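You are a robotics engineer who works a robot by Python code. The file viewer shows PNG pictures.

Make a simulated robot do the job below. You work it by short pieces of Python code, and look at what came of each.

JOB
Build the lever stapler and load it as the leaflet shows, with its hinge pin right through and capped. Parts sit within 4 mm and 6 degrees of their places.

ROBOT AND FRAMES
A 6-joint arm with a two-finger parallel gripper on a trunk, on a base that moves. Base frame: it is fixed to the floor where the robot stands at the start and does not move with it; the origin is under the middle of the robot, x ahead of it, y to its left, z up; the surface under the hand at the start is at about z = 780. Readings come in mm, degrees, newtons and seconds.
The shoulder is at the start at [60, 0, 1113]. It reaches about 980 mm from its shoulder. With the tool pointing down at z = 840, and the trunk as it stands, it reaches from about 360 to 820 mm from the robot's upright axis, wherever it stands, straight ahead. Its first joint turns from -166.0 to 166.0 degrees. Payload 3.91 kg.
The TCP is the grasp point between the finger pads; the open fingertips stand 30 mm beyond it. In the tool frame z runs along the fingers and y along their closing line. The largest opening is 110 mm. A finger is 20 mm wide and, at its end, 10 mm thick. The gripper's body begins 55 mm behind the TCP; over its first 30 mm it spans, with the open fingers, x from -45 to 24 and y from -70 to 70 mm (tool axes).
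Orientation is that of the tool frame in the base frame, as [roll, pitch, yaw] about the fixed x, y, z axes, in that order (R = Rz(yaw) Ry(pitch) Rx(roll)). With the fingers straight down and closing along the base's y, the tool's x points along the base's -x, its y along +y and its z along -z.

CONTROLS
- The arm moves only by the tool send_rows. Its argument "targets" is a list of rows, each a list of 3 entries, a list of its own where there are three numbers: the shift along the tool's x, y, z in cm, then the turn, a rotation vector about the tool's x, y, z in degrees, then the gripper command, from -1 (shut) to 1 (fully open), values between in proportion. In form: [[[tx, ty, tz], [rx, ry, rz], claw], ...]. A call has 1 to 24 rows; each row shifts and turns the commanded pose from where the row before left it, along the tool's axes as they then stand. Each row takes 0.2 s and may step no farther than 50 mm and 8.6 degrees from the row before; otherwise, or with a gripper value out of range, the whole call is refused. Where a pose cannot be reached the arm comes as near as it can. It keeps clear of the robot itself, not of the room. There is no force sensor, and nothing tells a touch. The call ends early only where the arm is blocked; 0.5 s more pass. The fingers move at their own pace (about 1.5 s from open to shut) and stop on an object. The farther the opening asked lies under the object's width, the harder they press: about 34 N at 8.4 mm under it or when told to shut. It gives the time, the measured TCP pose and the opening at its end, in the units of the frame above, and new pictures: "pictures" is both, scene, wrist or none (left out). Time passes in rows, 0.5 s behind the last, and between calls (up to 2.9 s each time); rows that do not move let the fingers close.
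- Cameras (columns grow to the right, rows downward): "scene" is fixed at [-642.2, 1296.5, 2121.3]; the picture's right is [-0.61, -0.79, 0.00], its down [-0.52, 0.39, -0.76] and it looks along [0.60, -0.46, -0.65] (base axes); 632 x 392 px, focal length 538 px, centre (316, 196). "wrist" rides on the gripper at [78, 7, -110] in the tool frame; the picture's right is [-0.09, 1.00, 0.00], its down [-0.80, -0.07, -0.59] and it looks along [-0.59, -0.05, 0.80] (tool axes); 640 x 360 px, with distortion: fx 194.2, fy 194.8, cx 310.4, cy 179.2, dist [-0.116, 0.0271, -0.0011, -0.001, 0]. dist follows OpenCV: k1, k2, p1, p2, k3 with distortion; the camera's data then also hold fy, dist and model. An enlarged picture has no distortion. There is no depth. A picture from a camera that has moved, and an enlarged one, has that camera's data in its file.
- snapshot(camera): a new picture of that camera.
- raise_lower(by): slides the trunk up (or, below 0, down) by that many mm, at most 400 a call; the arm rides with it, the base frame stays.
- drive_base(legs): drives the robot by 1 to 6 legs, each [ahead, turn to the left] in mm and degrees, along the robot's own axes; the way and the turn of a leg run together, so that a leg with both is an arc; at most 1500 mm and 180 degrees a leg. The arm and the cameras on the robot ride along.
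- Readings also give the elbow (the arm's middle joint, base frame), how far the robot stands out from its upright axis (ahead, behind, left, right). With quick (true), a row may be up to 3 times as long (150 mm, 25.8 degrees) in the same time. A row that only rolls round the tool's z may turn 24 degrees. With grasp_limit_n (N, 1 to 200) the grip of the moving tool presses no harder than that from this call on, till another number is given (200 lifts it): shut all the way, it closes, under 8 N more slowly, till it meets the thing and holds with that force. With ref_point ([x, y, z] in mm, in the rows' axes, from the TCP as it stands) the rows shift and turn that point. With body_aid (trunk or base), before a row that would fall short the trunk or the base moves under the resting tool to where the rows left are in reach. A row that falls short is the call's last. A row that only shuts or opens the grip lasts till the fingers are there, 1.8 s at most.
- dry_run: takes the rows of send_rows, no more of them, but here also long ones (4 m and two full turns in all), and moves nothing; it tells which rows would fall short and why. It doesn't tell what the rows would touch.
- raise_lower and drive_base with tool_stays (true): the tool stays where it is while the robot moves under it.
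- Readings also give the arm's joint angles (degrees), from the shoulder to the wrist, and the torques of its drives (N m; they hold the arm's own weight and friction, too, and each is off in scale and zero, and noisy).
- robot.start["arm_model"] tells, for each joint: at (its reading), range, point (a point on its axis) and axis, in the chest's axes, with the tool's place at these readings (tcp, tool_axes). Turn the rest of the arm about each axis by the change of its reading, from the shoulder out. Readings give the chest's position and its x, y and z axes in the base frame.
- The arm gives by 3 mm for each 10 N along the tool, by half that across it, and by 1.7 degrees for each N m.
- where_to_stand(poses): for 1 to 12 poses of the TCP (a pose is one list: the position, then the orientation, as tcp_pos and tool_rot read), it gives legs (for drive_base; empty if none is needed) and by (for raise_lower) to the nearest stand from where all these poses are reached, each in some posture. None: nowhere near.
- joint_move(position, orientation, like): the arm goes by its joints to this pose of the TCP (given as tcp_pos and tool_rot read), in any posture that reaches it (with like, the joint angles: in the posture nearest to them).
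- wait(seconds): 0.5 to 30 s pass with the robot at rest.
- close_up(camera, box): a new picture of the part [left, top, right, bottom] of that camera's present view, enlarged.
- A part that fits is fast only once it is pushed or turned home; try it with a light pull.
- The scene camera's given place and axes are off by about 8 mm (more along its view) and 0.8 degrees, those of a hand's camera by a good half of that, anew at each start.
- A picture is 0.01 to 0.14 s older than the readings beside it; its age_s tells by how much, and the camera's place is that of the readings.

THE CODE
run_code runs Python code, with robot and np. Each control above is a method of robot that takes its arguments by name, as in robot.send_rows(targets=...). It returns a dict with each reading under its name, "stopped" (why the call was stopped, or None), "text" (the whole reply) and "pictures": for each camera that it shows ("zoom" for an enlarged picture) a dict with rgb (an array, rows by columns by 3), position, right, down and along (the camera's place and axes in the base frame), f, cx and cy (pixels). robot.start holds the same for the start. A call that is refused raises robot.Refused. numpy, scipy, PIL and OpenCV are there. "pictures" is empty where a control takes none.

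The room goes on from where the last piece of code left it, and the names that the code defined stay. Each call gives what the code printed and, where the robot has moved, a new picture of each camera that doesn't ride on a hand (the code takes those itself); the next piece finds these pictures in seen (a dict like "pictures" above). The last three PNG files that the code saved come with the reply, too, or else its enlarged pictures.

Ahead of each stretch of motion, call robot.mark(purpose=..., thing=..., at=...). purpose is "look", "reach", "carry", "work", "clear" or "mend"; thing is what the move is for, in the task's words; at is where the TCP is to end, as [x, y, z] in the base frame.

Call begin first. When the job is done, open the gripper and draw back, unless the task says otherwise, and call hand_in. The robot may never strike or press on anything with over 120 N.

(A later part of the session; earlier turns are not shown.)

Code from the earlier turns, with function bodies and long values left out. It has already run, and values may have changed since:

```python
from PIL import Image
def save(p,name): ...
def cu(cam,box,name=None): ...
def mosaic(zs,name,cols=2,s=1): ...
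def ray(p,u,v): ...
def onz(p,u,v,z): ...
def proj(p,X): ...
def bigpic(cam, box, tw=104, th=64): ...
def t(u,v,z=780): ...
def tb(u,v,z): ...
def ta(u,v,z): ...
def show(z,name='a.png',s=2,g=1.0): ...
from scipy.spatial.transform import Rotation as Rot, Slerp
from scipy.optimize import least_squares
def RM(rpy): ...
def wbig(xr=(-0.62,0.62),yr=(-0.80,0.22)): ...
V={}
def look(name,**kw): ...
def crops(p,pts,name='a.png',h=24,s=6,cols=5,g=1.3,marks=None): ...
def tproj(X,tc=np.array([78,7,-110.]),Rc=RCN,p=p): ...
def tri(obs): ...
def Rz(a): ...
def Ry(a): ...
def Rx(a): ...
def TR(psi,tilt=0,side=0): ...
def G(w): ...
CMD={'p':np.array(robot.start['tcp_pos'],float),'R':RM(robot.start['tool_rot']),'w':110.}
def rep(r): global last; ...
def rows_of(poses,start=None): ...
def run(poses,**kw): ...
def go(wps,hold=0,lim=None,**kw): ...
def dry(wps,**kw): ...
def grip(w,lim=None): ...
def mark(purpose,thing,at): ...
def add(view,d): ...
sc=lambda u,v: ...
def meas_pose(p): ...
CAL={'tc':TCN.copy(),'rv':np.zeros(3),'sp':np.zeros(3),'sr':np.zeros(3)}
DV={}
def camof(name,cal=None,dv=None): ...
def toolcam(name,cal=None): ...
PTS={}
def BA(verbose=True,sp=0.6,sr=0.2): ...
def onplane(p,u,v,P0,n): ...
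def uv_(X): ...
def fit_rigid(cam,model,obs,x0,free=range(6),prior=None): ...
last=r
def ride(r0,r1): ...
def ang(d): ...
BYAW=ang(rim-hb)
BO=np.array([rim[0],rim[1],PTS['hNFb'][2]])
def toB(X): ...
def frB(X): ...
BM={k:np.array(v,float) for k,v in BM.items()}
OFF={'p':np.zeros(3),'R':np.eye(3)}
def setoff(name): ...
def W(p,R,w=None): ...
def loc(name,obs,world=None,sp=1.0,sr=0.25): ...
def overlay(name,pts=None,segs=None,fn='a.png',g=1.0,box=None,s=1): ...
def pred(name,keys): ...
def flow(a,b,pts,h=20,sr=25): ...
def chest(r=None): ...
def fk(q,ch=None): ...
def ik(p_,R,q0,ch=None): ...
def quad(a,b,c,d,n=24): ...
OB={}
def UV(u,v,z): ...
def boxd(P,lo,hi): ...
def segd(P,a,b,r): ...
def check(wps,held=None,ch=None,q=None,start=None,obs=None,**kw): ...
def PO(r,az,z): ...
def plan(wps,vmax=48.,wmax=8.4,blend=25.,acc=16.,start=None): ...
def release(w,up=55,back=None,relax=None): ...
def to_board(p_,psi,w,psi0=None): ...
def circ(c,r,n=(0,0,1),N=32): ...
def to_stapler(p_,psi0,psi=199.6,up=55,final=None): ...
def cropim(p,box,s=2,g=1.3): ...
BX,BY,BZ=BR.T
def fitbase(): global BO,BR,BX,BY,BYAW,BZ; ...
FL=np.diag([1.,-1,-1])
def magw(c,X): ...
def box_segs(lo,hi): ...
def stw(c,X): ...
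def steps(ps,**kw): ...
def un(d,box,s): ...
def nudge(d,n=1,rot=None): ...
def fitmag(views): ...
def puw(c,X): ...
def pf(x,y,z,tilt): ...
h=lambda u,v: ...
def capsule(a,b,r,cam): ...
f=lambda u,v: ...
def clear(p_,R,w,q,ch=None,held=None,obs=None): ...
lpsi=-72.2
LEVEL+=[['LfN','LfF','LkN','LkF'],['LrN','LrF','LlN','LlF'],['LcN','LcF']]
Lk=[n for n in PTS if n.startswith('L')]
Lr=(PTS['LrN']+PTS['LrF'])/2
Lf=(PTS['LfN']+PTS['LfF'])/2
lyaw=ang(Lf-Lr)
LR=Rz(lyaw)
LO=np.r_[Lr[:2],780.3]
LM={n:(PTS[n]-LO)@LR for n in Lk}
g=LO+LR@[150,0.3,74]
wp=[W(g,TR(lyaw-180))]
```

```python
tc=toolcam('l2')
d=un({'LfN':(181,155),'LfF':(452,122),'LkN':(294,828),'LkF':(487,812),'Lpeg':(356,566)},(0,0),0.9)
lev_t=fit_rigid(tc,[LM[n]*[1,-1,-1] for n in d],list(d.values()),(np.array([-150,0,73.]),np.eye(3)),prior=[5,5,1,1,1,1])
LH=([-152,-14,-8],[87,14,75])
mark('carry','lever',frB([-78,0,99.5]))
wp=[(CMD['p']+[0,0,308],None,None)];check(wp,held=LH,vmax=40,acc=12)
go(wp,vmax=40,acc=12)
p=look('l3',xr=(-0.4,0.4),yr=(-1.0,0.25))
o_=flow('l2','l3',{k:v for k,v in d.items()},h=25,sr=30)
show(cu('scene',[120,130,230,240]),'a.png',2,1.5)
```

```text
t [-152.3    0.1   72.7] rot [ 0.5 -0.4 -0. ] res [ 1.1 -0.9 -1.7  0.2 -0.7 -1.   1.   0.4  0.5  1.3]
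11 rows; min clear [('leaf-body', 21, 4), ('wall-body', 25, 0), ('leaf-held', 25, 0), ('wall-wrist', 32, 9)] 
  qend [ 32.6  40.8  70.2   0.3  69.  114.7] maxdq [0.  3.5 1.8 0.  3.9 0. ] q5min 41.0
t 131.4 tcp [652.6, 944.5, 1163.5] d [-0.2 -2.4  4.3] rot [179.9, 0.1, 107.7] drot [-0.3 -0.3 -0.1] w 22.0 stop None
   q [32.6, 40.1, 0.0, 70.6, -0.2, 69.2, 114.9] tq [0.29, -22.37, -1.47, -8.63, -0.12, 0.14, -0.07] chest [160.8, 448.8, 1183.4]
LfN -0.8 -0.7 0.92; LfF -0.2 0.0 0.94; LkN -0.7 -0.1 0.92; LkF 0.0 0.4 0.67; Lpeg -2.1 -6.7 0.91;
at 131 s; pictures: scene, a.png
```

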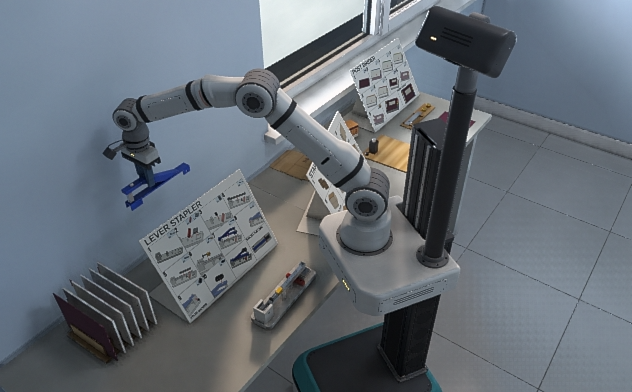

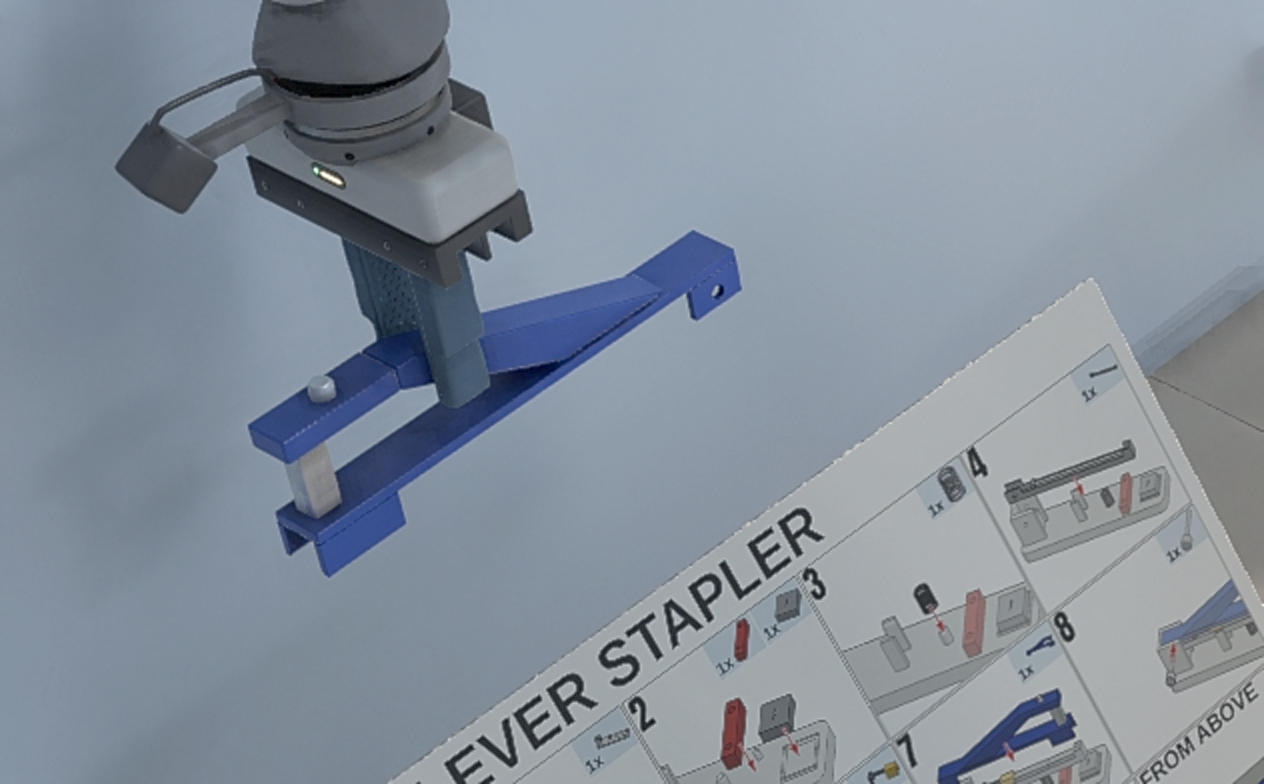

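```python
V['ZL2']=cu('scene',[166,158,198,182]);V['ZL3']=cu('scene',[115,178,163,214])
c=camof('l3')
def levw(c,X): return c['T']+(lev_o+np.array(X)@FL)@c['R'].T
lev_o=lev_t[0].copy()
lsegs=box_segs((0,-12.7,0),(28,12.7,24.6))+box_segs((198,-12.7,0),(234,12.7,24.6))+box_segs((177.8,-10.8,62),(235.2,10.8,73))+[circ([14,12.7,8.1],3.6,(0,1,0))]
overlay('ZL2',None,[levw(c,q) for q in lsegs],s=1.5,g=1.6)
overlay('ZL3',None,[levw(c,q) for q in lsegs],s=1.5,g=1.6,fn='b.png')
```

```text
at 131 s; pictures: a.png, b.png
```

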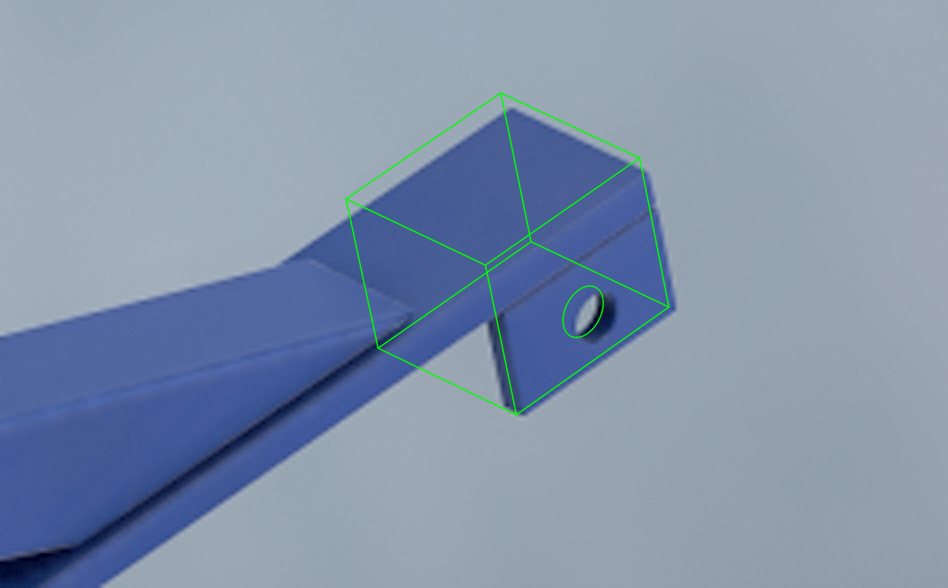

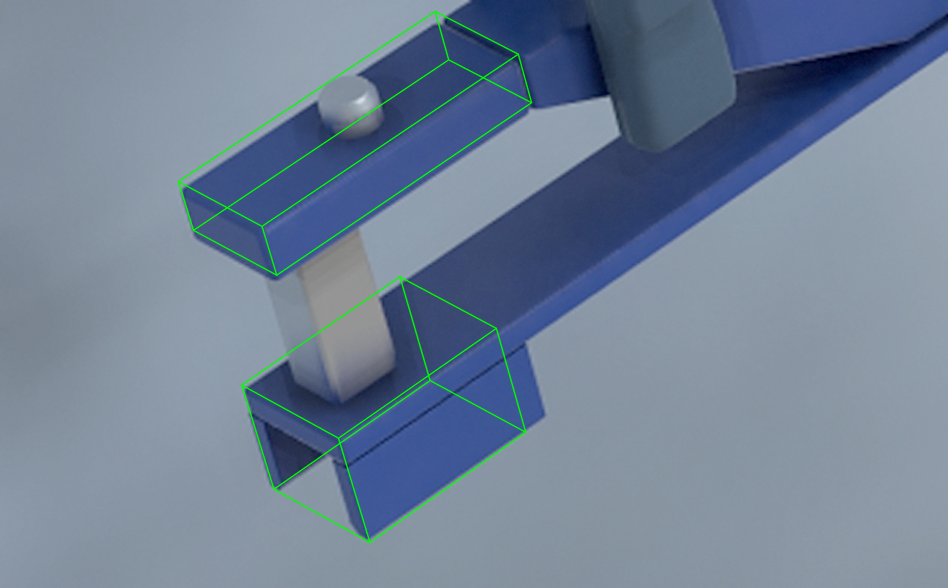

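```python
s=camof('ZL2');f=lambda u,v:((u+.5)/1.5-.5,(v+.5)/1.5-.5)
def tolev(c,X): return (((np.array(X)-c['T'])@c['R'])-lev_o)@FL
P0=levw(c,[0,12.6,0]);nn=c['R'][:,1]
for n,uv in dict(topR=(648,173),botR=(676,310),botF=(523,415),hole=(593,314),under=(656,210)).items(): print(n,tolev(c,onplane(s,*f(*uv),P0,nn)))
print('farTop',tolev(c,onplane(s,*f(511,107),levw(c,[0,-12.6,0]),nn)))
s=camof('ZL3')
for n,uv in dict(topF=(341,443),botF=(370,541),botR=(546,415),hF=(264,231),knee=(520,60)).items(): print(n,tolev(c,onplane(s,*f(*uv),levw(c,[0,12.6 if n[0] in 'tb' else 10.8,0]),nn)))
r0=last;r=robot.drive_base(legs=[[-250,0]]);ride(r0,r);rep(r);print(uv_(np.array(r['tcp_pos'])),uv_(chest()[0]),r['robot x, y, heading'])
Rm=TR(BYAW+180)
OFF['p']=np.array([1.5,-1,1.5]);OFF['R']=np.eye(3)
tgt=frB([-227,0,26.2])-Rm@lev_o;print(tgt)
p0=CMD['p'];ps0=ang(-CMD['R'][:,0])
wp=[(p0*0.5+0.5*(tgt+[0,0,230])+[0,0,25],TR(ps0+75),None),(tgt+[0,0,190],TR(ps0+140),None),W(tgt+[0,0,85],Rm),W(tgt+[0,0,36],Rm)]
check(wp,held=LH,acc=30)
```

```text
topR [-1.  12.6 21.3]
botR [-1.2 12.6 -1.5]
botF [26.8 12.6 -1. ]
hole [12.4 12.6  6.5]
under [-1.1 12.6 15.1]
farTop [ -1.1 -12.6  21.5]
topF [233.7  12.6  23. ]
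botF [233.8  12.6  -0.1]
botR [193.   12.6   0.3]
hF [235.1  10.8  71.6]
knee [177.8  10.8  71.4]
t 133.5 tcp [586.8, 695.3, 1162.7] d [-0.9 -3.4  4.8] rot [179.9, 0.2, 107.7] drot [-0.3 -0.3 -0.1] w 22.0 stop None
   q [32.6, 40.1, 0.0, 70.6, -0.2, 69.2, 114.9] tq [0.72, -22.81, -0.79, -8.72, -0.18, 0.13, -0.09] chest [95.9, 200.4, 1182.6]
[ 756.6  505.3 1162.7] [ 147.7  165.9 1182.6] [95.3, 200.6, 75.3]
[312.6 686.1 896.7]
24 rows; min clear [('leaf-held', 41, 5), ('leaf-fing', 89, 0), ('cart-held', 153, 0), ('cart-cam', 163, 23)] 
  qend [ 10.3  40.9 115.5   0.   23.6 -44.8] maxdq [1.8 3.9 3.  0.  3.9 8.2] q5min 24.0
at 133 s; pictures: scene
```

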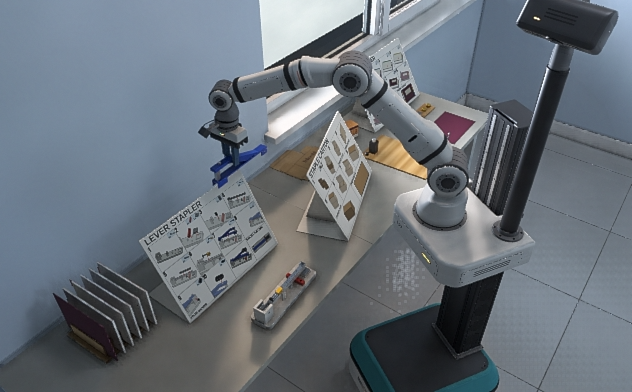

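```python
go(wp,acc=30)
p=look('l4',xr=(-0.5,0.5),yr=(-1.0,0.25));overlay('l4',[frB(x) for x in BM.values()],g=1.3,box=(150,0,1000,1400),s=0.9)
V['ZL4']=cu('scene',[240,245,330,330]);c=camof('l4')
lsegs=box_segs((-0.7,-12.6,0),(27.3,12.6,22.8))+box_segs((193,-12.6,0),(234,12.6,22.8))+box_segs((177.8,-10.8,60),(235.2,10.8,71.6))+[circ([13.1,-12.6,8.0],3.6,(0,1,0))]
lev_o=lev_t[0]+[0,0,-1.4];lev_R=lev_t[1]
def levw(c,X): return c['T']+(lev_t[0]+(np.array(X)+[0,0,1.4])@FL@lev_R.T)@c['R'].T
overlay('ZL4',[frB(x) for x in BM.values()],[levw(c,q) for q in lsegs],s=3,g=1.4,fn='b.png',box=(130,0,520,392))
```

```text
t 139.2 tcp [308.0, 682.1, 935.3] d [-3.1 -5.   4.1] rot [-179.6, -0.4, -70.3] drot [-0.2 -0.5 -0.1] w 22.0 stop None
   q [10.1, 40.0, 0.0, 116.6, -1.2, 23.5, -43.4] tq [0.2, -19.82, -1.13, -4.34, -0.11, -0.05, -0.14] chest [95.7, 200.3, 1182.6]
at 139 s; pictures: scene, a.png, b.png
```

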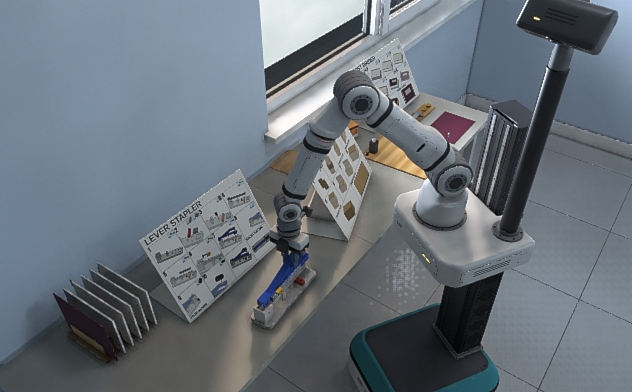

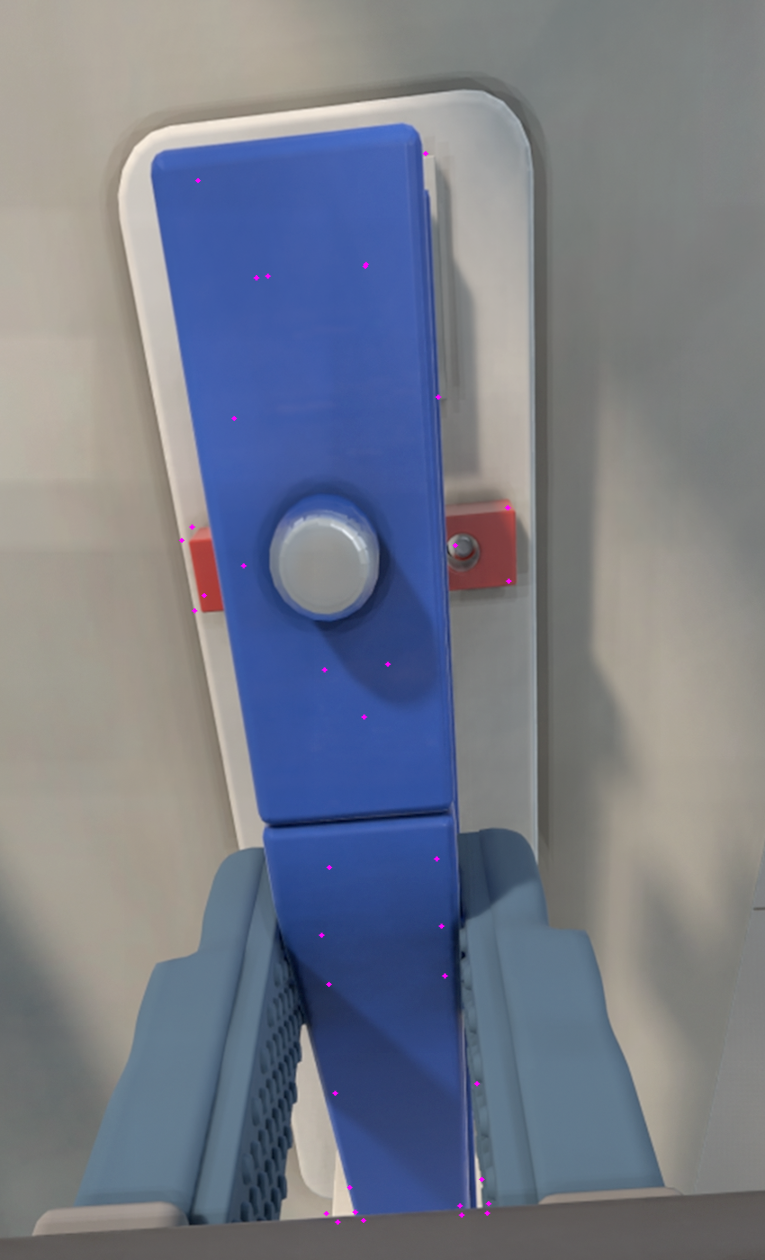

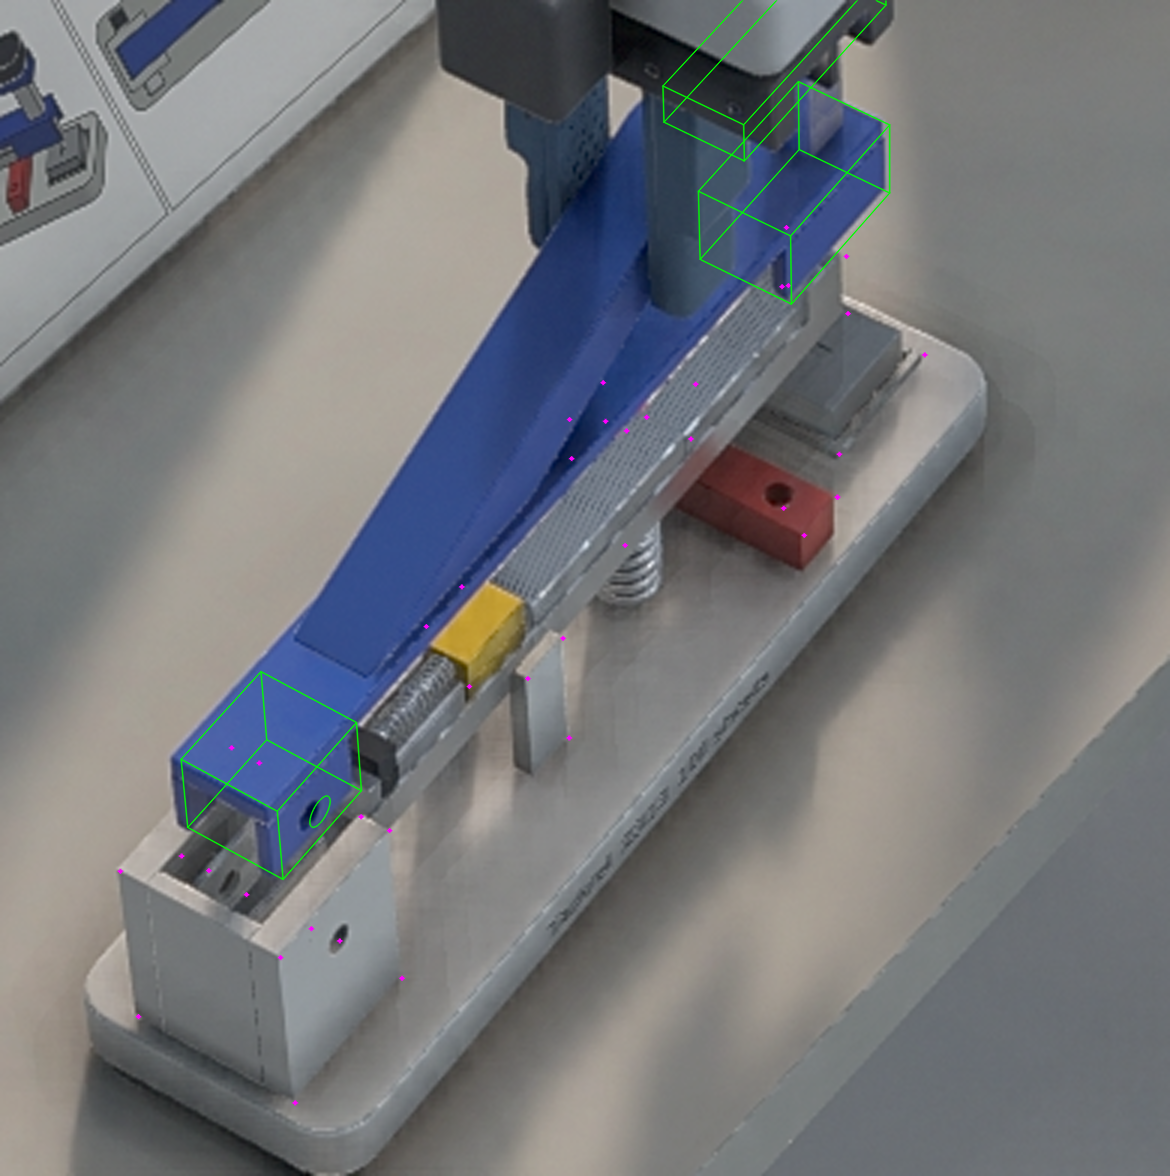

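```python
d=un({'rFF':(189,541),'rFH':(203,612),'rNF':(516,510),'rNH':(517,584),'rFFb':(200,528),'pegN':(463,547),'rimNF':(436,156)},(150,0),0.9)
c=loc('l4',d,sp=1.5)
V['ZR']=cu('scene',[245,285,285,325])
overlay('ZR',[frB(BM[k]) for k in ['hFB','hNB','hNF','hNFi','hNo','hNFb','hNBb']],[levw(c,q) for q in lsegs],s=2.5,g=1.4,box=(130,0,500,392))
print('rear',toB(levw(c,[-0.7,0,0])),'front',toB(levw(c,[234,0,0])))
o_=flow('l2','l4',un({'LfN':(181,155),'LfF':(452,122),'LkN':(294,828),'LkF':(487,812)},(0,0),0.9),h=12,sr=12)
```

```text
dv [ 1.5  0.  -0.2  0.  -0.1  0.1] res [ 0.9  0.5 -0.9 -0.2  0.1 -0.  -0.5 -0.8 -0.   0.1  0.3  0.4 -0.  -0.1]
off [-1.3 -4.5  4. ] [-0.2 -0.5  0.2]
rear [-224.9   -3.7   65.2] front [ 9.8 -3.  65. ]
LfN -3.0 -0.1 0.68; LfF -0.7 -4.1 0.56; LkN -3.4 -0.0 0.84; LkF 9.2 -12 0.5;
at 139 s; pictures: a.png
```

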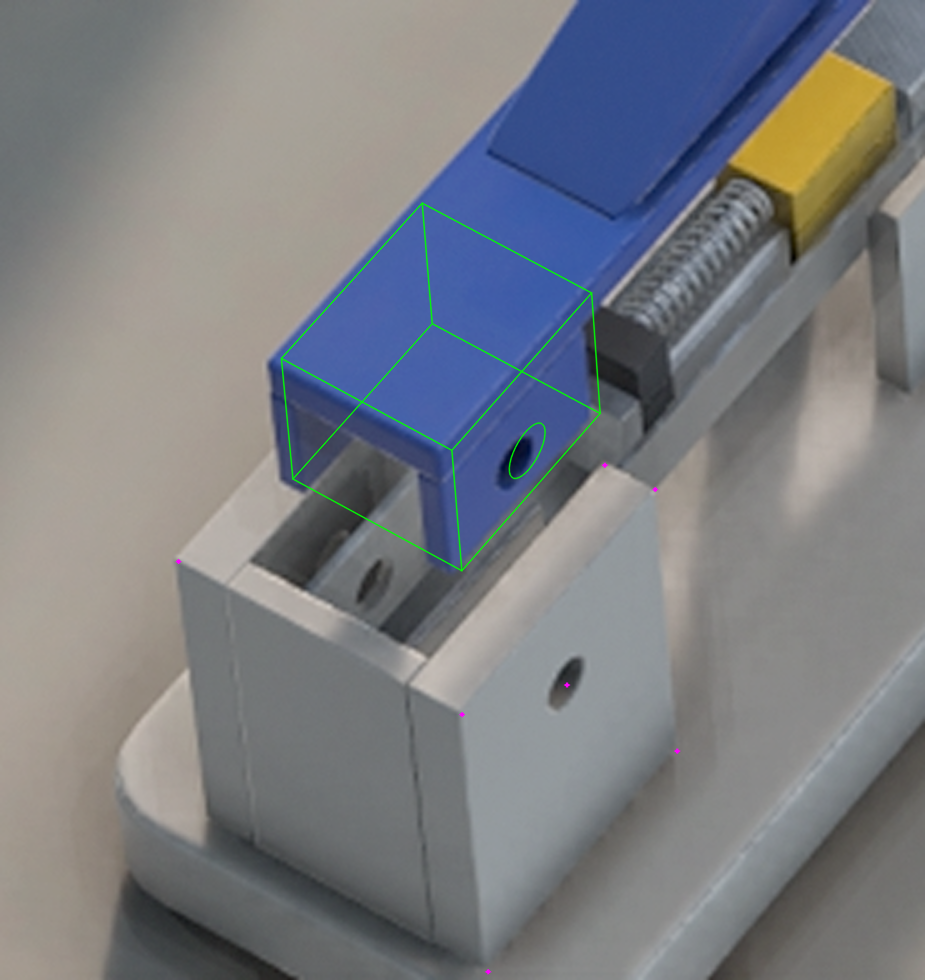

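```python
def lev_rear(name,far,near,s_=2.5,box=(130,0),c=None):
    s=camof(name);z_=toB(levw(c,[-0.7,0,22.8]))[2]
    pts=[toB(onz(s,*uv,BO[2]+z_)) for uv in un({0:far,1:near},box,s_).values()]
    print('scene rear',pts[0],pts[1],'mid',(pts[0]+pts[1])/2,'wrist',toB(levw(c,[-0.7,0,22.8])));return (pts[0]+pts[1])/2
m=lev_rear('ZR',(269,361),(442,453),c=c)
dl=m-toB(levw(c,[-0.7,0,22.8]));dl[2]=0
def levmove(c,dl,rear,front_y,zs,dz_front=0):
    """rows that bring the lever's rear bottom to rear, level, front to front_y"""
    r0=toB(levw(c,[-0.7,0,0]))+dl;f0=toB(levw(c,[234,0,0]))+dl*[1,0.3,1]
    dyaw=np.degrees((front_y-rear[1]-(f0[1]-r0[1]))/234.7);dp=np.degrees((f0[2]-r0[2]-dz_front)/234.7)
    Q=Rot.from_rotvec(BZ*dyaw+BY*dp,degrees=True).as_matrix();print('now',r0,f0,'dyaw',round(dyaw,2),'dp',round(dp,2))
    return [(frB([rear[0],rear[1],z_])+Q@(c['T']-frB(r0)),Q@c['R']) for z_ in zs]
steps(levmove(c,dl,(-226.8,0.3),0,[62,56,53]))
p=look('l5',xr=(-0.4,0.4),yr=(-1.0,0.0));overlay('l5',[frB(x) for x in BM.values()],g=1.3,box=(100,100,760,800),s=1.2)
c=camof('l5');V['ZR']=cu('scene',[245,285,285,325])
overlay('ZR',[frB(BM[k]) for k in ['hFB','hNB','hNF','hNFi','hNo','hNFb','hNBb']],None,s=2.5,g=1.4,box=(130,0,500,392),fn='b.png')
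```

```text
scene rear [-226.     9.5   88. ] [-226.   -16.2   88. ] mid [-226.    -3.4   88. ] wrist [-224.9   -4.1   88. ]
now [-226.    -3.    65.2] [ 8.7 -2.8 65. ] dyaw -0.13 dp -0.06
t 140.3 tcp [313.9, 684.6, 923.9] d [ 0.3 -4.3  4.8] rot [-179.6, -0.4, -70.3] drot [-0.2 -0.5  0. ] w 22.0 stop None
   q [10.4, 41.7, 0.0, 115.7, -1.2, 22.6, -43.7] tq [0.12, -19.85, -0.61, -4.25, -0.08, -0.06, -0.21] chest [95.8, 200.3, 1182.6]
at 140 s; pictures: scene, a.png, b.png
```

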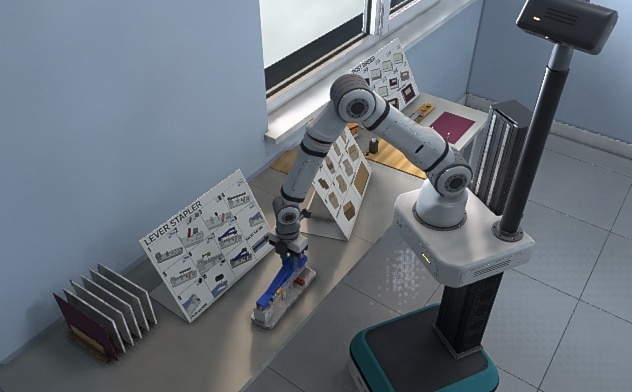

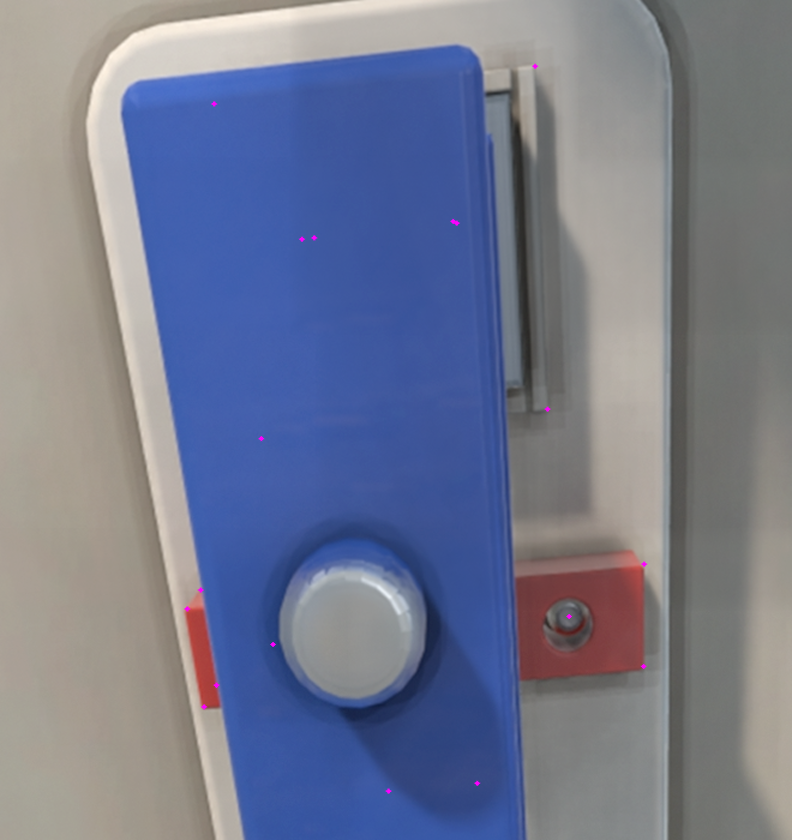

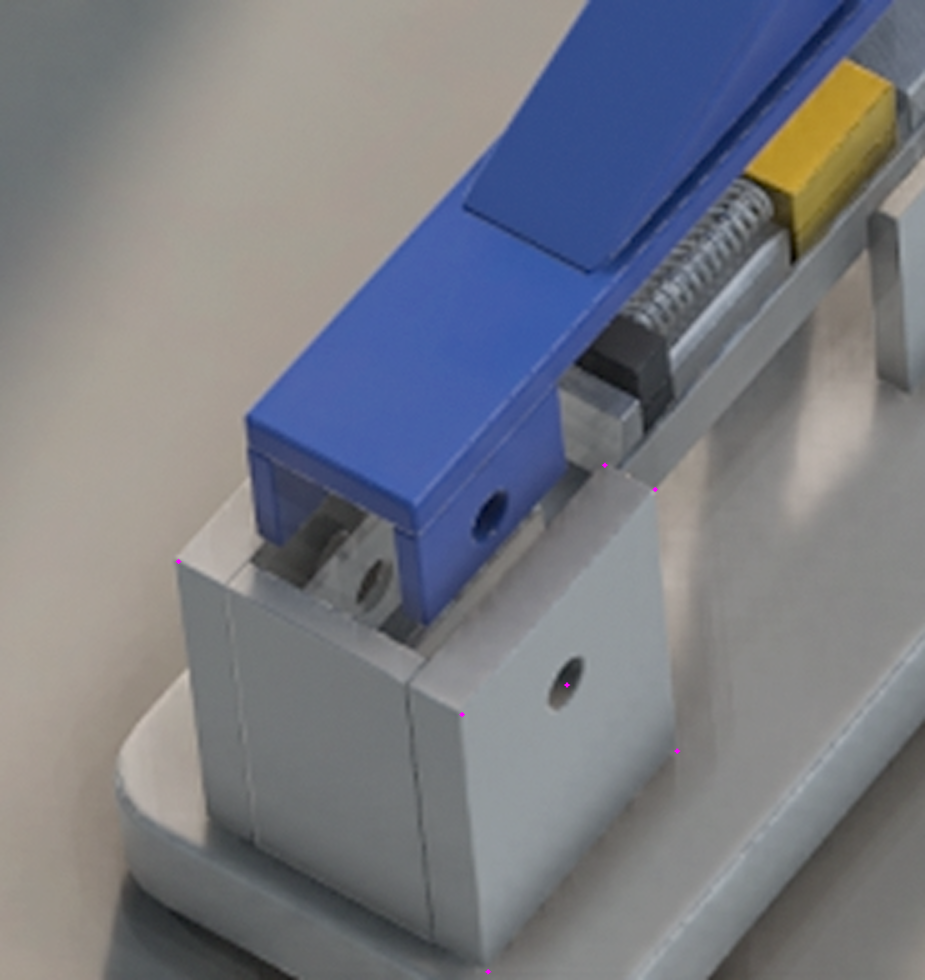

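```python
d=un({'rFF':(187,610),'rFH':(204,709),'rNF':(644,565),'rNH':(643,669),'rFFb':(200,592),'pegN':(568,618),'rimNF':(533,66),'rimNH':(546,411)},(100,100),1.2)
c=loc('l5',d,sp=1.5)
m=lev_rear('ZR',(245,416),(417,506),c=c);dl=m-toB(levw(c,[-0.7,0,22.8]));dl[2]=0
steps(levmove(c,dl,(-226.8,0.3),0,[52,48,45.5]))
p=look('l6',xr=(-0.4,0.4),yr=(-1.0,0.0));overlay('l6',[frB(x) for x in BM.values()],g=1.3,box=(100,60,760,800),s=1.0)
V['ZR']=cu('scene',[245,285,285,325])
overlay('ZR',None,None,s=2.5,g=1.4,box=(130,80,440,330),fn='b.png')
```

```text
dv [ 0.  -0.2 -0.4  0.  -0.  -0.1] res [-0.6  0.8 -0.5 -0.1 -0.4  0.3  0.1 -1.2 -0.2 -0.1  0.4 -0.2  0.5  1.   0.5 -0.6]
off [-0.2 -4.3  4.5] [-0.1 -0.5  0.1]
scene rear [-227.1   13.3   76.5] [-226.9  -12.2   76.5] mid [-227.     0.5   76.5] wrist [-225.6    0.4   76.5]
now [-227.1    0.9   53.7] [ 7.6  0.8 53.4] dyaw -0.04 dp -0.07
t 141.3 tcp [312.8, 684.8, 915.5] d [-0.2 -3.7  4.4] rot [-179.5, 0.3, -70.3] drot [ 0.6 -0.3  0.1] w 22.0 stop None
   q [10.5, 42.5, 0.0, 115.9, -0.3, 21.0, -44.6] tq [0.09, -17.56, -1.1, -3.61, -0.17, 0.22, -0.2] chest [95.6, 200.0, 1182.6]
at 141 s; pictures: scene, a.png, b.png
```

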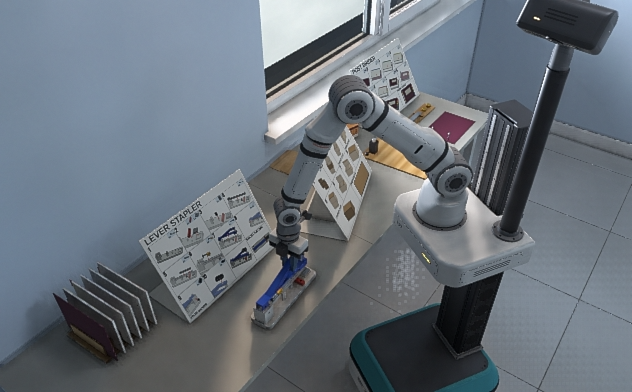

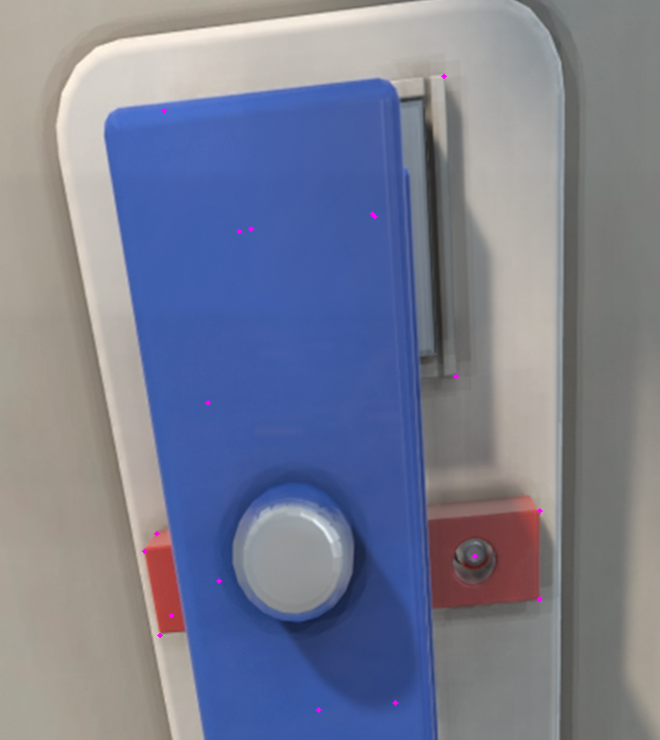

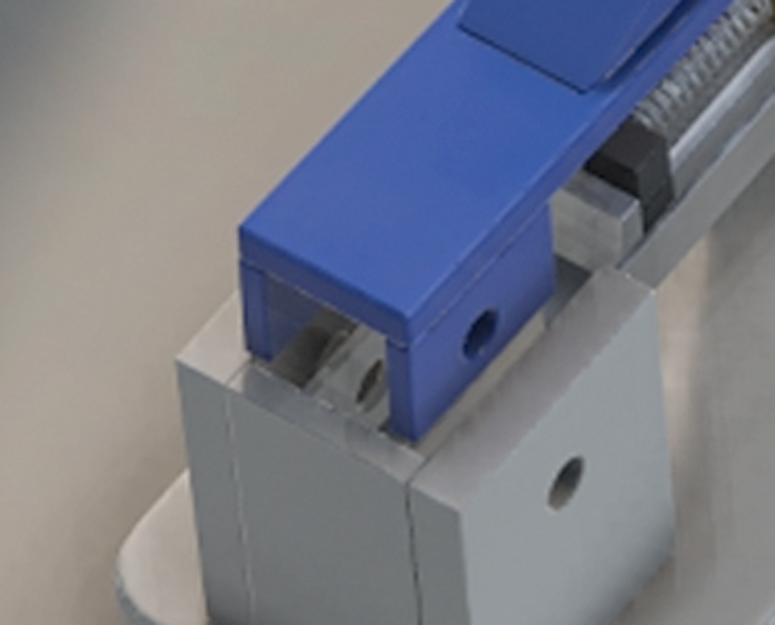

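```python
d=un({'rFF':(146,548),'rFH':(161,633),'rNF':(540,511),'rNH':(539,600),'rFFb':(157,531),'pegN':(475,555),'rimNF':(443,75),'rimNH':(455,376)},(100,60),1.0)
c=loc('l6',d,sp=1.5)
s=camof('ZR')
for z_ in (73.3,72,70): print(z_,[toB(onz(s,*uv,BO[2]+z_)) for uv in un({0:(238,226),1:(409,316)},(130,80),2.5).values()])
print('lug bottoms',[toB(onz(s,*uv,BO[2]+50.5)) for uv in un({0:(250,351),1:(415,441),2:(554,287)},(130,80),2.5).values()])
print('block inner',[toB(onz(s,*uv,BO[2]+50.5)) for uv in un({0:(247,362),1:(424,458),2:(604,266),3:(228,383),4:(408,481)},(130,80),2.5).values()])
Image.fromarray(np.hstack([cropim(V['l5'],(170,110,620,1000),1,1.3),cropim(V['l6'],(170,110,620,1000),1,1.3)])).save('a.png')
show(cu('scene',[254,298,278,316]),'b.png',1.5,1.6)
```

```text
dv [-0.1 -0.1  0.5  0.1 -0.1  0.1] res [-1.   1.2 -0.8  0.3 -0.4 -0.9 -0.  -1.9  0.2  0.7 -0.3 -0.1  2.1  0.8  1.1 -0.7]
off [-0.2 -3.9  5.4] [ 0.7 -0.3  0.1]
73.3 [array([-226.9,   14.8,   73.3]), array([-226.7,  -10.6,   73.3])]
72 [array([-226.1,   15.6,   72. ]), array([-226. ,   -9.9,   72. ])]
70 [array([-224.9,   16.7,   70. ]), array([-224.8,   -8.9,   70. ])]
lug bottoms [array([-227.6,   14.7,   50.5]), array([-227.8,  -10.3,   50.5]), array([-200.1,  -10.7,   50.5])]
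block inner [array([-229.1,   14. ,   50.5]), array([-229.2,  -12.8,   50.5]), array([-194.3,  -13.9,   50.5]), array([-232.9,   14. ,   50.5]), array([-233. ,  -13.2,   50.5])]
at 141 s; pictures: a.png, b.png
```

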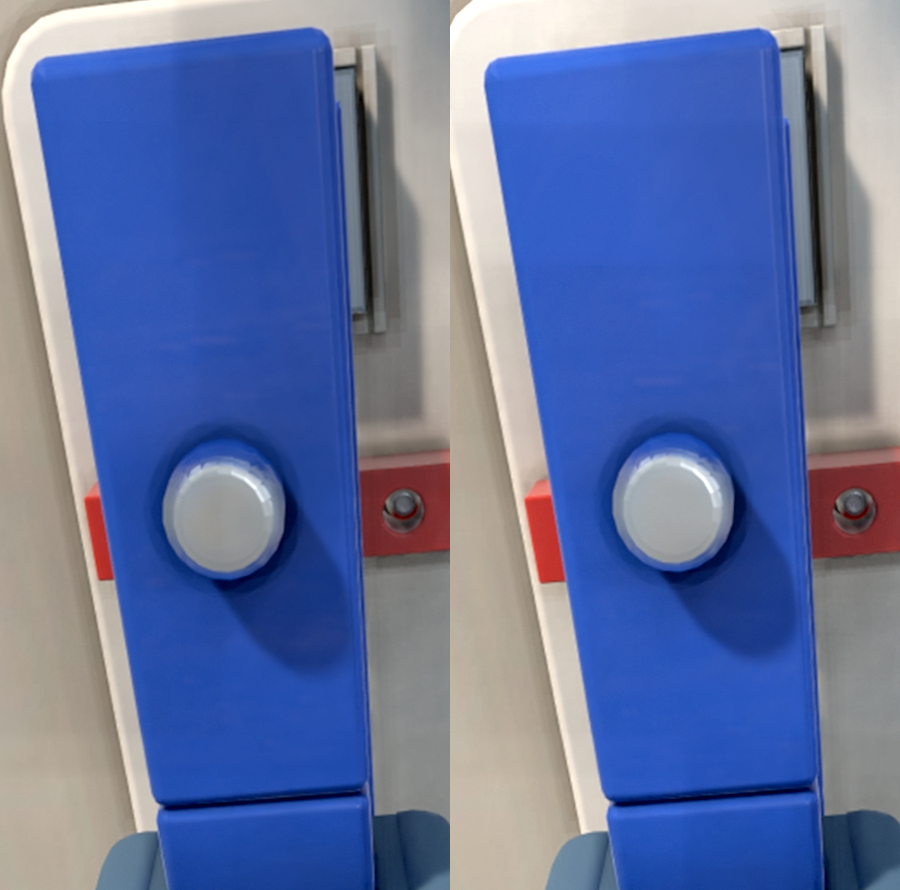

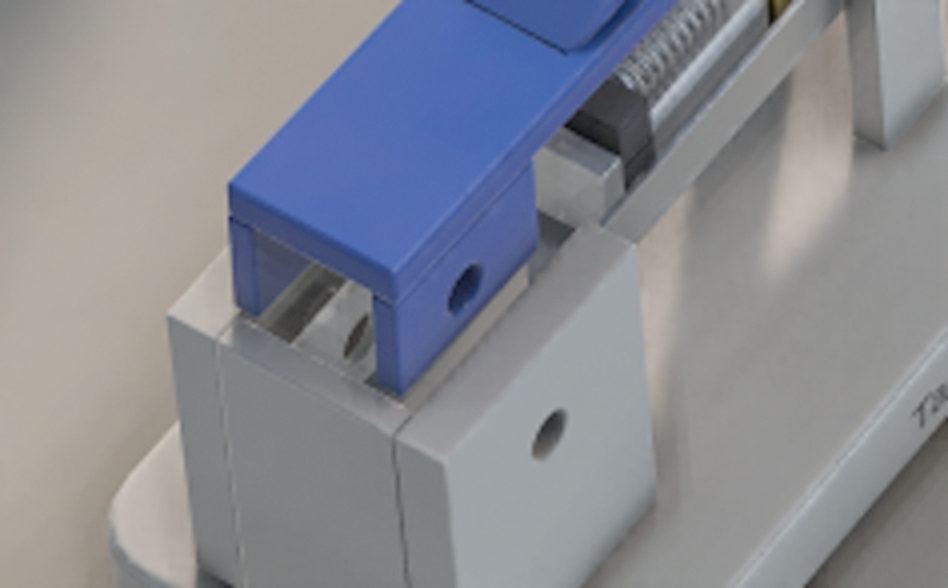

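```python
LMM={'LfN':(235.2,10.8,71.6),'LfF':(235.2,-10.8,71.6),'LkN':(177.8,10.8,71.6),'LkF':(177.8,-10.8,71.6),'Lpeg':(205.4,0,79.3),'LlF':(234,-12.6,22.8),
 'rtF':(-0.7,12.6,22.8),'rtN':(-0.7,-12.6,22.8),'rbF':(-0.7,12.6,0),'rbN':(-0.7,-12.6,0),'fbN':(27.3,-12.6,0),'hole':(13.1,-12.6,8.0)}
def fitlev(c,wobs,sobs,sname='ZR'):
    s=camof(sname);t0_=levw(c,[0,0,0]);R0=c['R']@lev_t[1]@FL
    def P(x,ks): return t0_+x[:3]+np.array([LMM[k] for k in ks])@(Rot.from_rotvec(x[3:],degrees=True).as_matrix()@R0).T
    def res(x): return np.r_[(proj(c,P(x,wobs))-np.array(list(wobs.values()))).ravel()/2,(proj(s,P(x,sobs))-np.array(list(sobs.values()))).ravel()/0.6]
    r_=least_squares(res,np.zeros(6));x=r_.x;t_=t0_+x[:3];R=Rot.from_rotvec(x[3:],degrees=True).as_matrix()@R0
    print('res',r_.fun.round(1));LEV['t']=c['R'].T@(t_-c['T']);LEV['R']=c['R'].T@R
    print('in hand',LEV['t'],Rot.from_matrix(LEV['R']@FL).as_rotvec(degrees=True),'rear',toB(lw(c,[-0.7,0,0])),'front',toB(lw(c,[234,0,0])),'roll',np.degrees(R[2,1]).round(2))
LEV={}
def lw(c,X): return c['T']+(LEV['t']+np.array(X)@LEV['R'].T)@c['R'].T
c5=camof('l5')
fitlev(c5,{'LfN':(201,170),'LfF':(502,136),'LkN':(327,919),'LkF':(541,902),'Lpeg':(392,628),'LlF':(512,211)},un({'rtF':(245,416),'rtN':(417,506),'rbF':(258,537),'rbN':(427,626),'fbN':(566,471),'hole':(491,516)},(130,0),2.5))
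WL={'LfN':(204,170),'LfF':(499,137),'LkN':(328,914),'LkF':(539,898),'Lpeg':(392,622),'LlF':(511,227)}
fitlev(c,WL,un({'rtF':(238,226),'rtN':(409,316),'rbF':(250,351),'rbN':(416,441),'fbN':(554,287),'hole':(480,335)},(130,80),2.5))
crops(V['l6'],list(WL.values()),'a.png',h=20,s=4,cols=6)
```

```text
res [ 1.1  2.2  0.4  3.  -1.1 -2.4 -1.5 -1.9  1.5  0.8 -1.3 -1.8  1.2  0.2 -1.9  1.3  2.  -0.9 -0.1  0.9  0.6 -0.1  0.7 -5.3]
in hand [-152.1   -1.1   73.9] [-0.2 -0.1  0.5] rear [-225.5    2.1   51.1] front [ 9.2 -0.  52.1] roll 0.22
res [ 0.7  1.3  1.   1.7 -2.3 -0.6 -0.8 -0.7  1.  -0.1 -1.  -1.7  1.3 -0.  -1.   1.4 -0.8 -0.3 -0.7  1.1  1.1  3.4  1.6 -6.9]
in hand [-153.9   -1.2   68.2] [-0.1 -1.8  0.5] rear [-228.3    1.7   51.5] front [ 6.2 -0.3 42.5] roll 0.39
at 141 s; pictures: a.png
```

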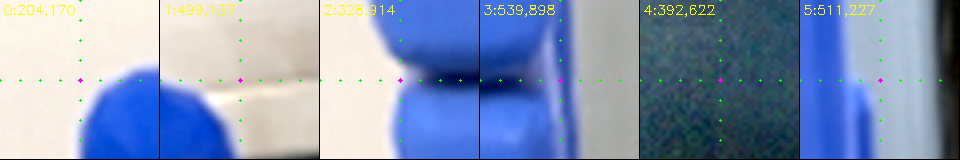

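```python
def levmove(c,rear,front_y,zs,dz_front=0,dl=np.zeros(3)):
    r0=toB(lw(c,[-0.7,0,0]))+dl;f0=toB(lw(c,[234,0,0]))
    dyaw=np.degrees((front_y-rear[1]-(f0[1]-r0[1]))/234.7);dp=np.degrees((f0[2]-r0[2]-dz_front)/234.7)
    Q=Rot.from_rotvec(BZ*dyaw+BY*dp,degrees=True).as_matrix();print('now',r0,f0,'dyaw',round(dyaw,2),'dp',round(dp,2))
    return [(frB([rear[0],rear[1],z_])+Q@(c['T']-frB(r0)),Q@c['R']) for z_ in zs]
mark('mend','lever',frB([-75,0,122]))
steps(levmove(c,(-227.0,0.0),-0.2,[52.5,50.5,48],dz_front=1.5))
p=look('l7',xr=(-0.4,0.4),yr=(-1.0,0.0));overlay('l7',[frB(x) for x in BM.values()],g=1.3,box=(100,60,760,1000),s=1.0)
V['ZR']=cu('scene',[245,285,285,325])
overlay('ZR',None,None,s=2.5,g=1.4,box=(130,80,440,330),fn='b.png')
```

```text
now [-228.3    1.7   51.5] [ 6.2 -0.3 42.5] dyaw 0.43 dp -2.57
t 142.3 tcp [312.7, 685.8, 919.1] d [ 0.8 -4.2  4.6] rot [179.9, -2.9, -69.7] drot [-0.2  0.   0.2] w 22.0 stop None
   q [9.6, 43.0, 0.0, 113.9, -4.9, 25.2, -40.1] tq [0.41, -19.83, -0.86, -4.63, 0.07, -0.04, -0.14] chest [95.8, 200.3, 1182.6]
at 142 s; pictures: scene, a.png, b.png
```

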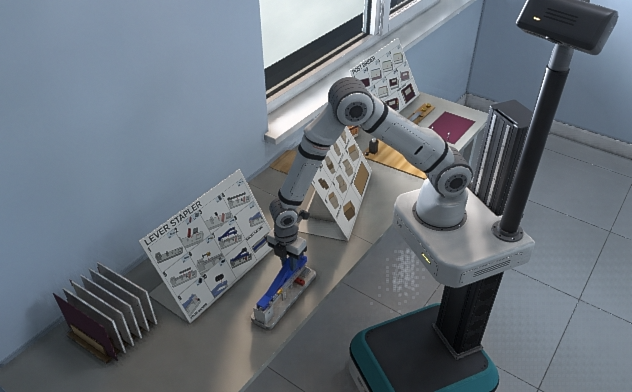

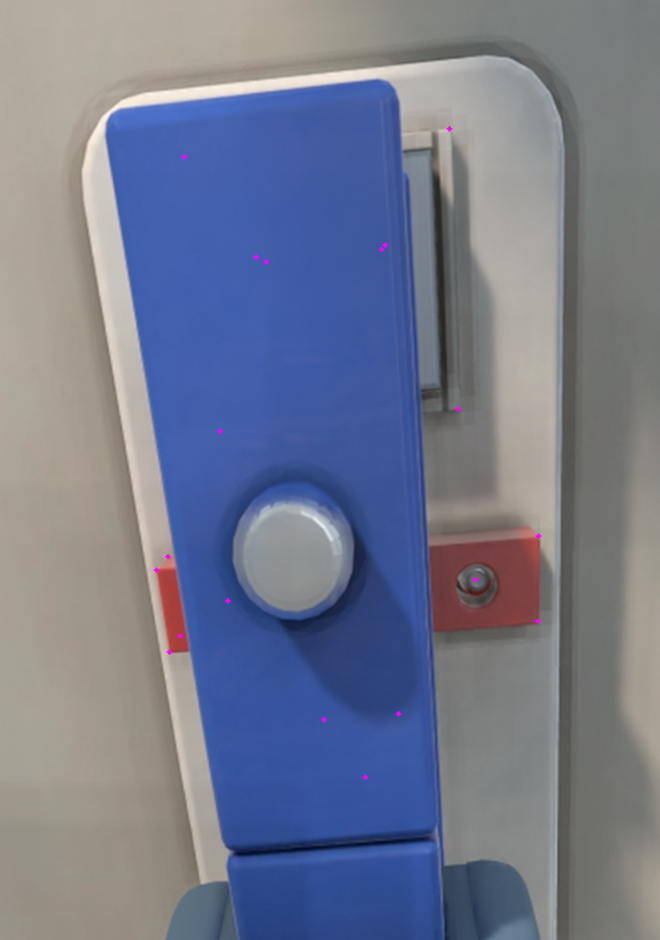

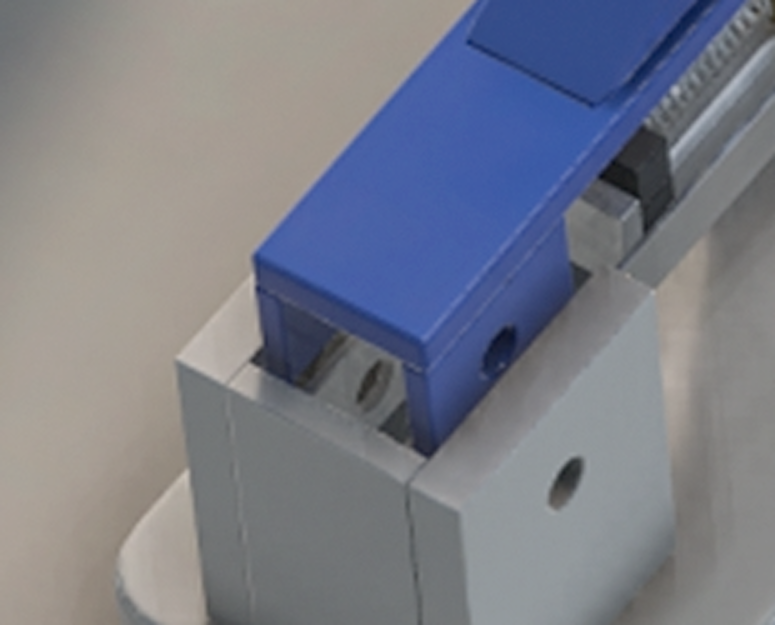

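```python
d=un({'rFF':(156,569),'rFH':(170,652),'rNF':(540,538),'rNH':(539,623),'rFFb':(167,558),'pegN':(476,580),'rimNF':(450,129),'rimNH':(459,410)},(100,60),1.0)
c=loc('l7',d,sp=1.5)
print('pred rear',toB(lw(c,[-0.7,0,0])),'front',toB(lw(c,[234,0,0])))
s=camof('ZR');z_=toB(lw(c,[-0.7,0,22.8]))[2]
for zz in (z_,z_-1): print([toB(onz(s,*uv,BO[2]+zz)) for uv in un({0:(254,256),1:(425,346)},(130,80),2.5).values()])
print('hole',toB(onplane(s,*un({0:(500,351)},(130,80),2.5)[0],frB([0,-12.6,0]),BY)))
show(np.zeros((8,8,3),np.uint8),'a.png',1)
```

```text
dv [ 0.1  0.  -0.7 -0.1 -0.   0.1] res [ 0.3  1.7 -0.8  0.8 -0.7 -0.9 -0.6 -0.6  0.7 -0.8  0.1  0.7  0.8 -0.  -0.  -0.2]
off [ 1.4 -3.7  4.3] [-0.2 -0.1  0.3]
pred rear [-225.8    0.5   45. ] front [ 8.9  1.  49.4]
[array([-226.2,   13.5,   67.8]), array([-226. ,  -12. ,   67.8])]
[array([-225.6,   14. ,   66.8]), array([-225.4,  -11.5,   66.8])]
hole [-213.4  -12.6   53.7]
at 142 s; pictures: a.png
```

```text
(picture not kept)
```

```python
mark('carry','lever',frB([-75,0,97]))
steps(levmove(c,(-227.0,0.3),-0.1,[43.5,40.5,37.5],dz_front=2.5))
p=look('l8',xr=(-0.4,0.4),yr=(-1.0,0.0));overlay('l8',[frB(x) for x in BM.values()],g=1.3,box=(100,60,760,1000),s=1.0)
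V['ZR']=cu('scene',[245,285,285,325])
overlay('ZR',None,None,s=2.5,g=1.4,box=(130,80,440,330),fn='b.png')
```

```text
now [-225.8    0.5   45. ] [ 8.9  1.  49.4] dyaw -0.22 dp 0.46
t 143.1 tcp [311.4, 684.5, 914.7] d [ 0.4 -5.9  8.9] rot [-179.5, -2.0, -70.1] drot [ 0.4 -0.4  0.1] w 22.0 stop None
   q [9.7, 43.4, 0.0, 114.7, -4.1, 23.1, -40.6] tq [-2.23, -16.52, -0.99, -5.08, 0.24, -0.51, -0.21] chest [97.7, 199.2, 1182.5]
at 143 s; pictures: scene, a.png, b.png
```

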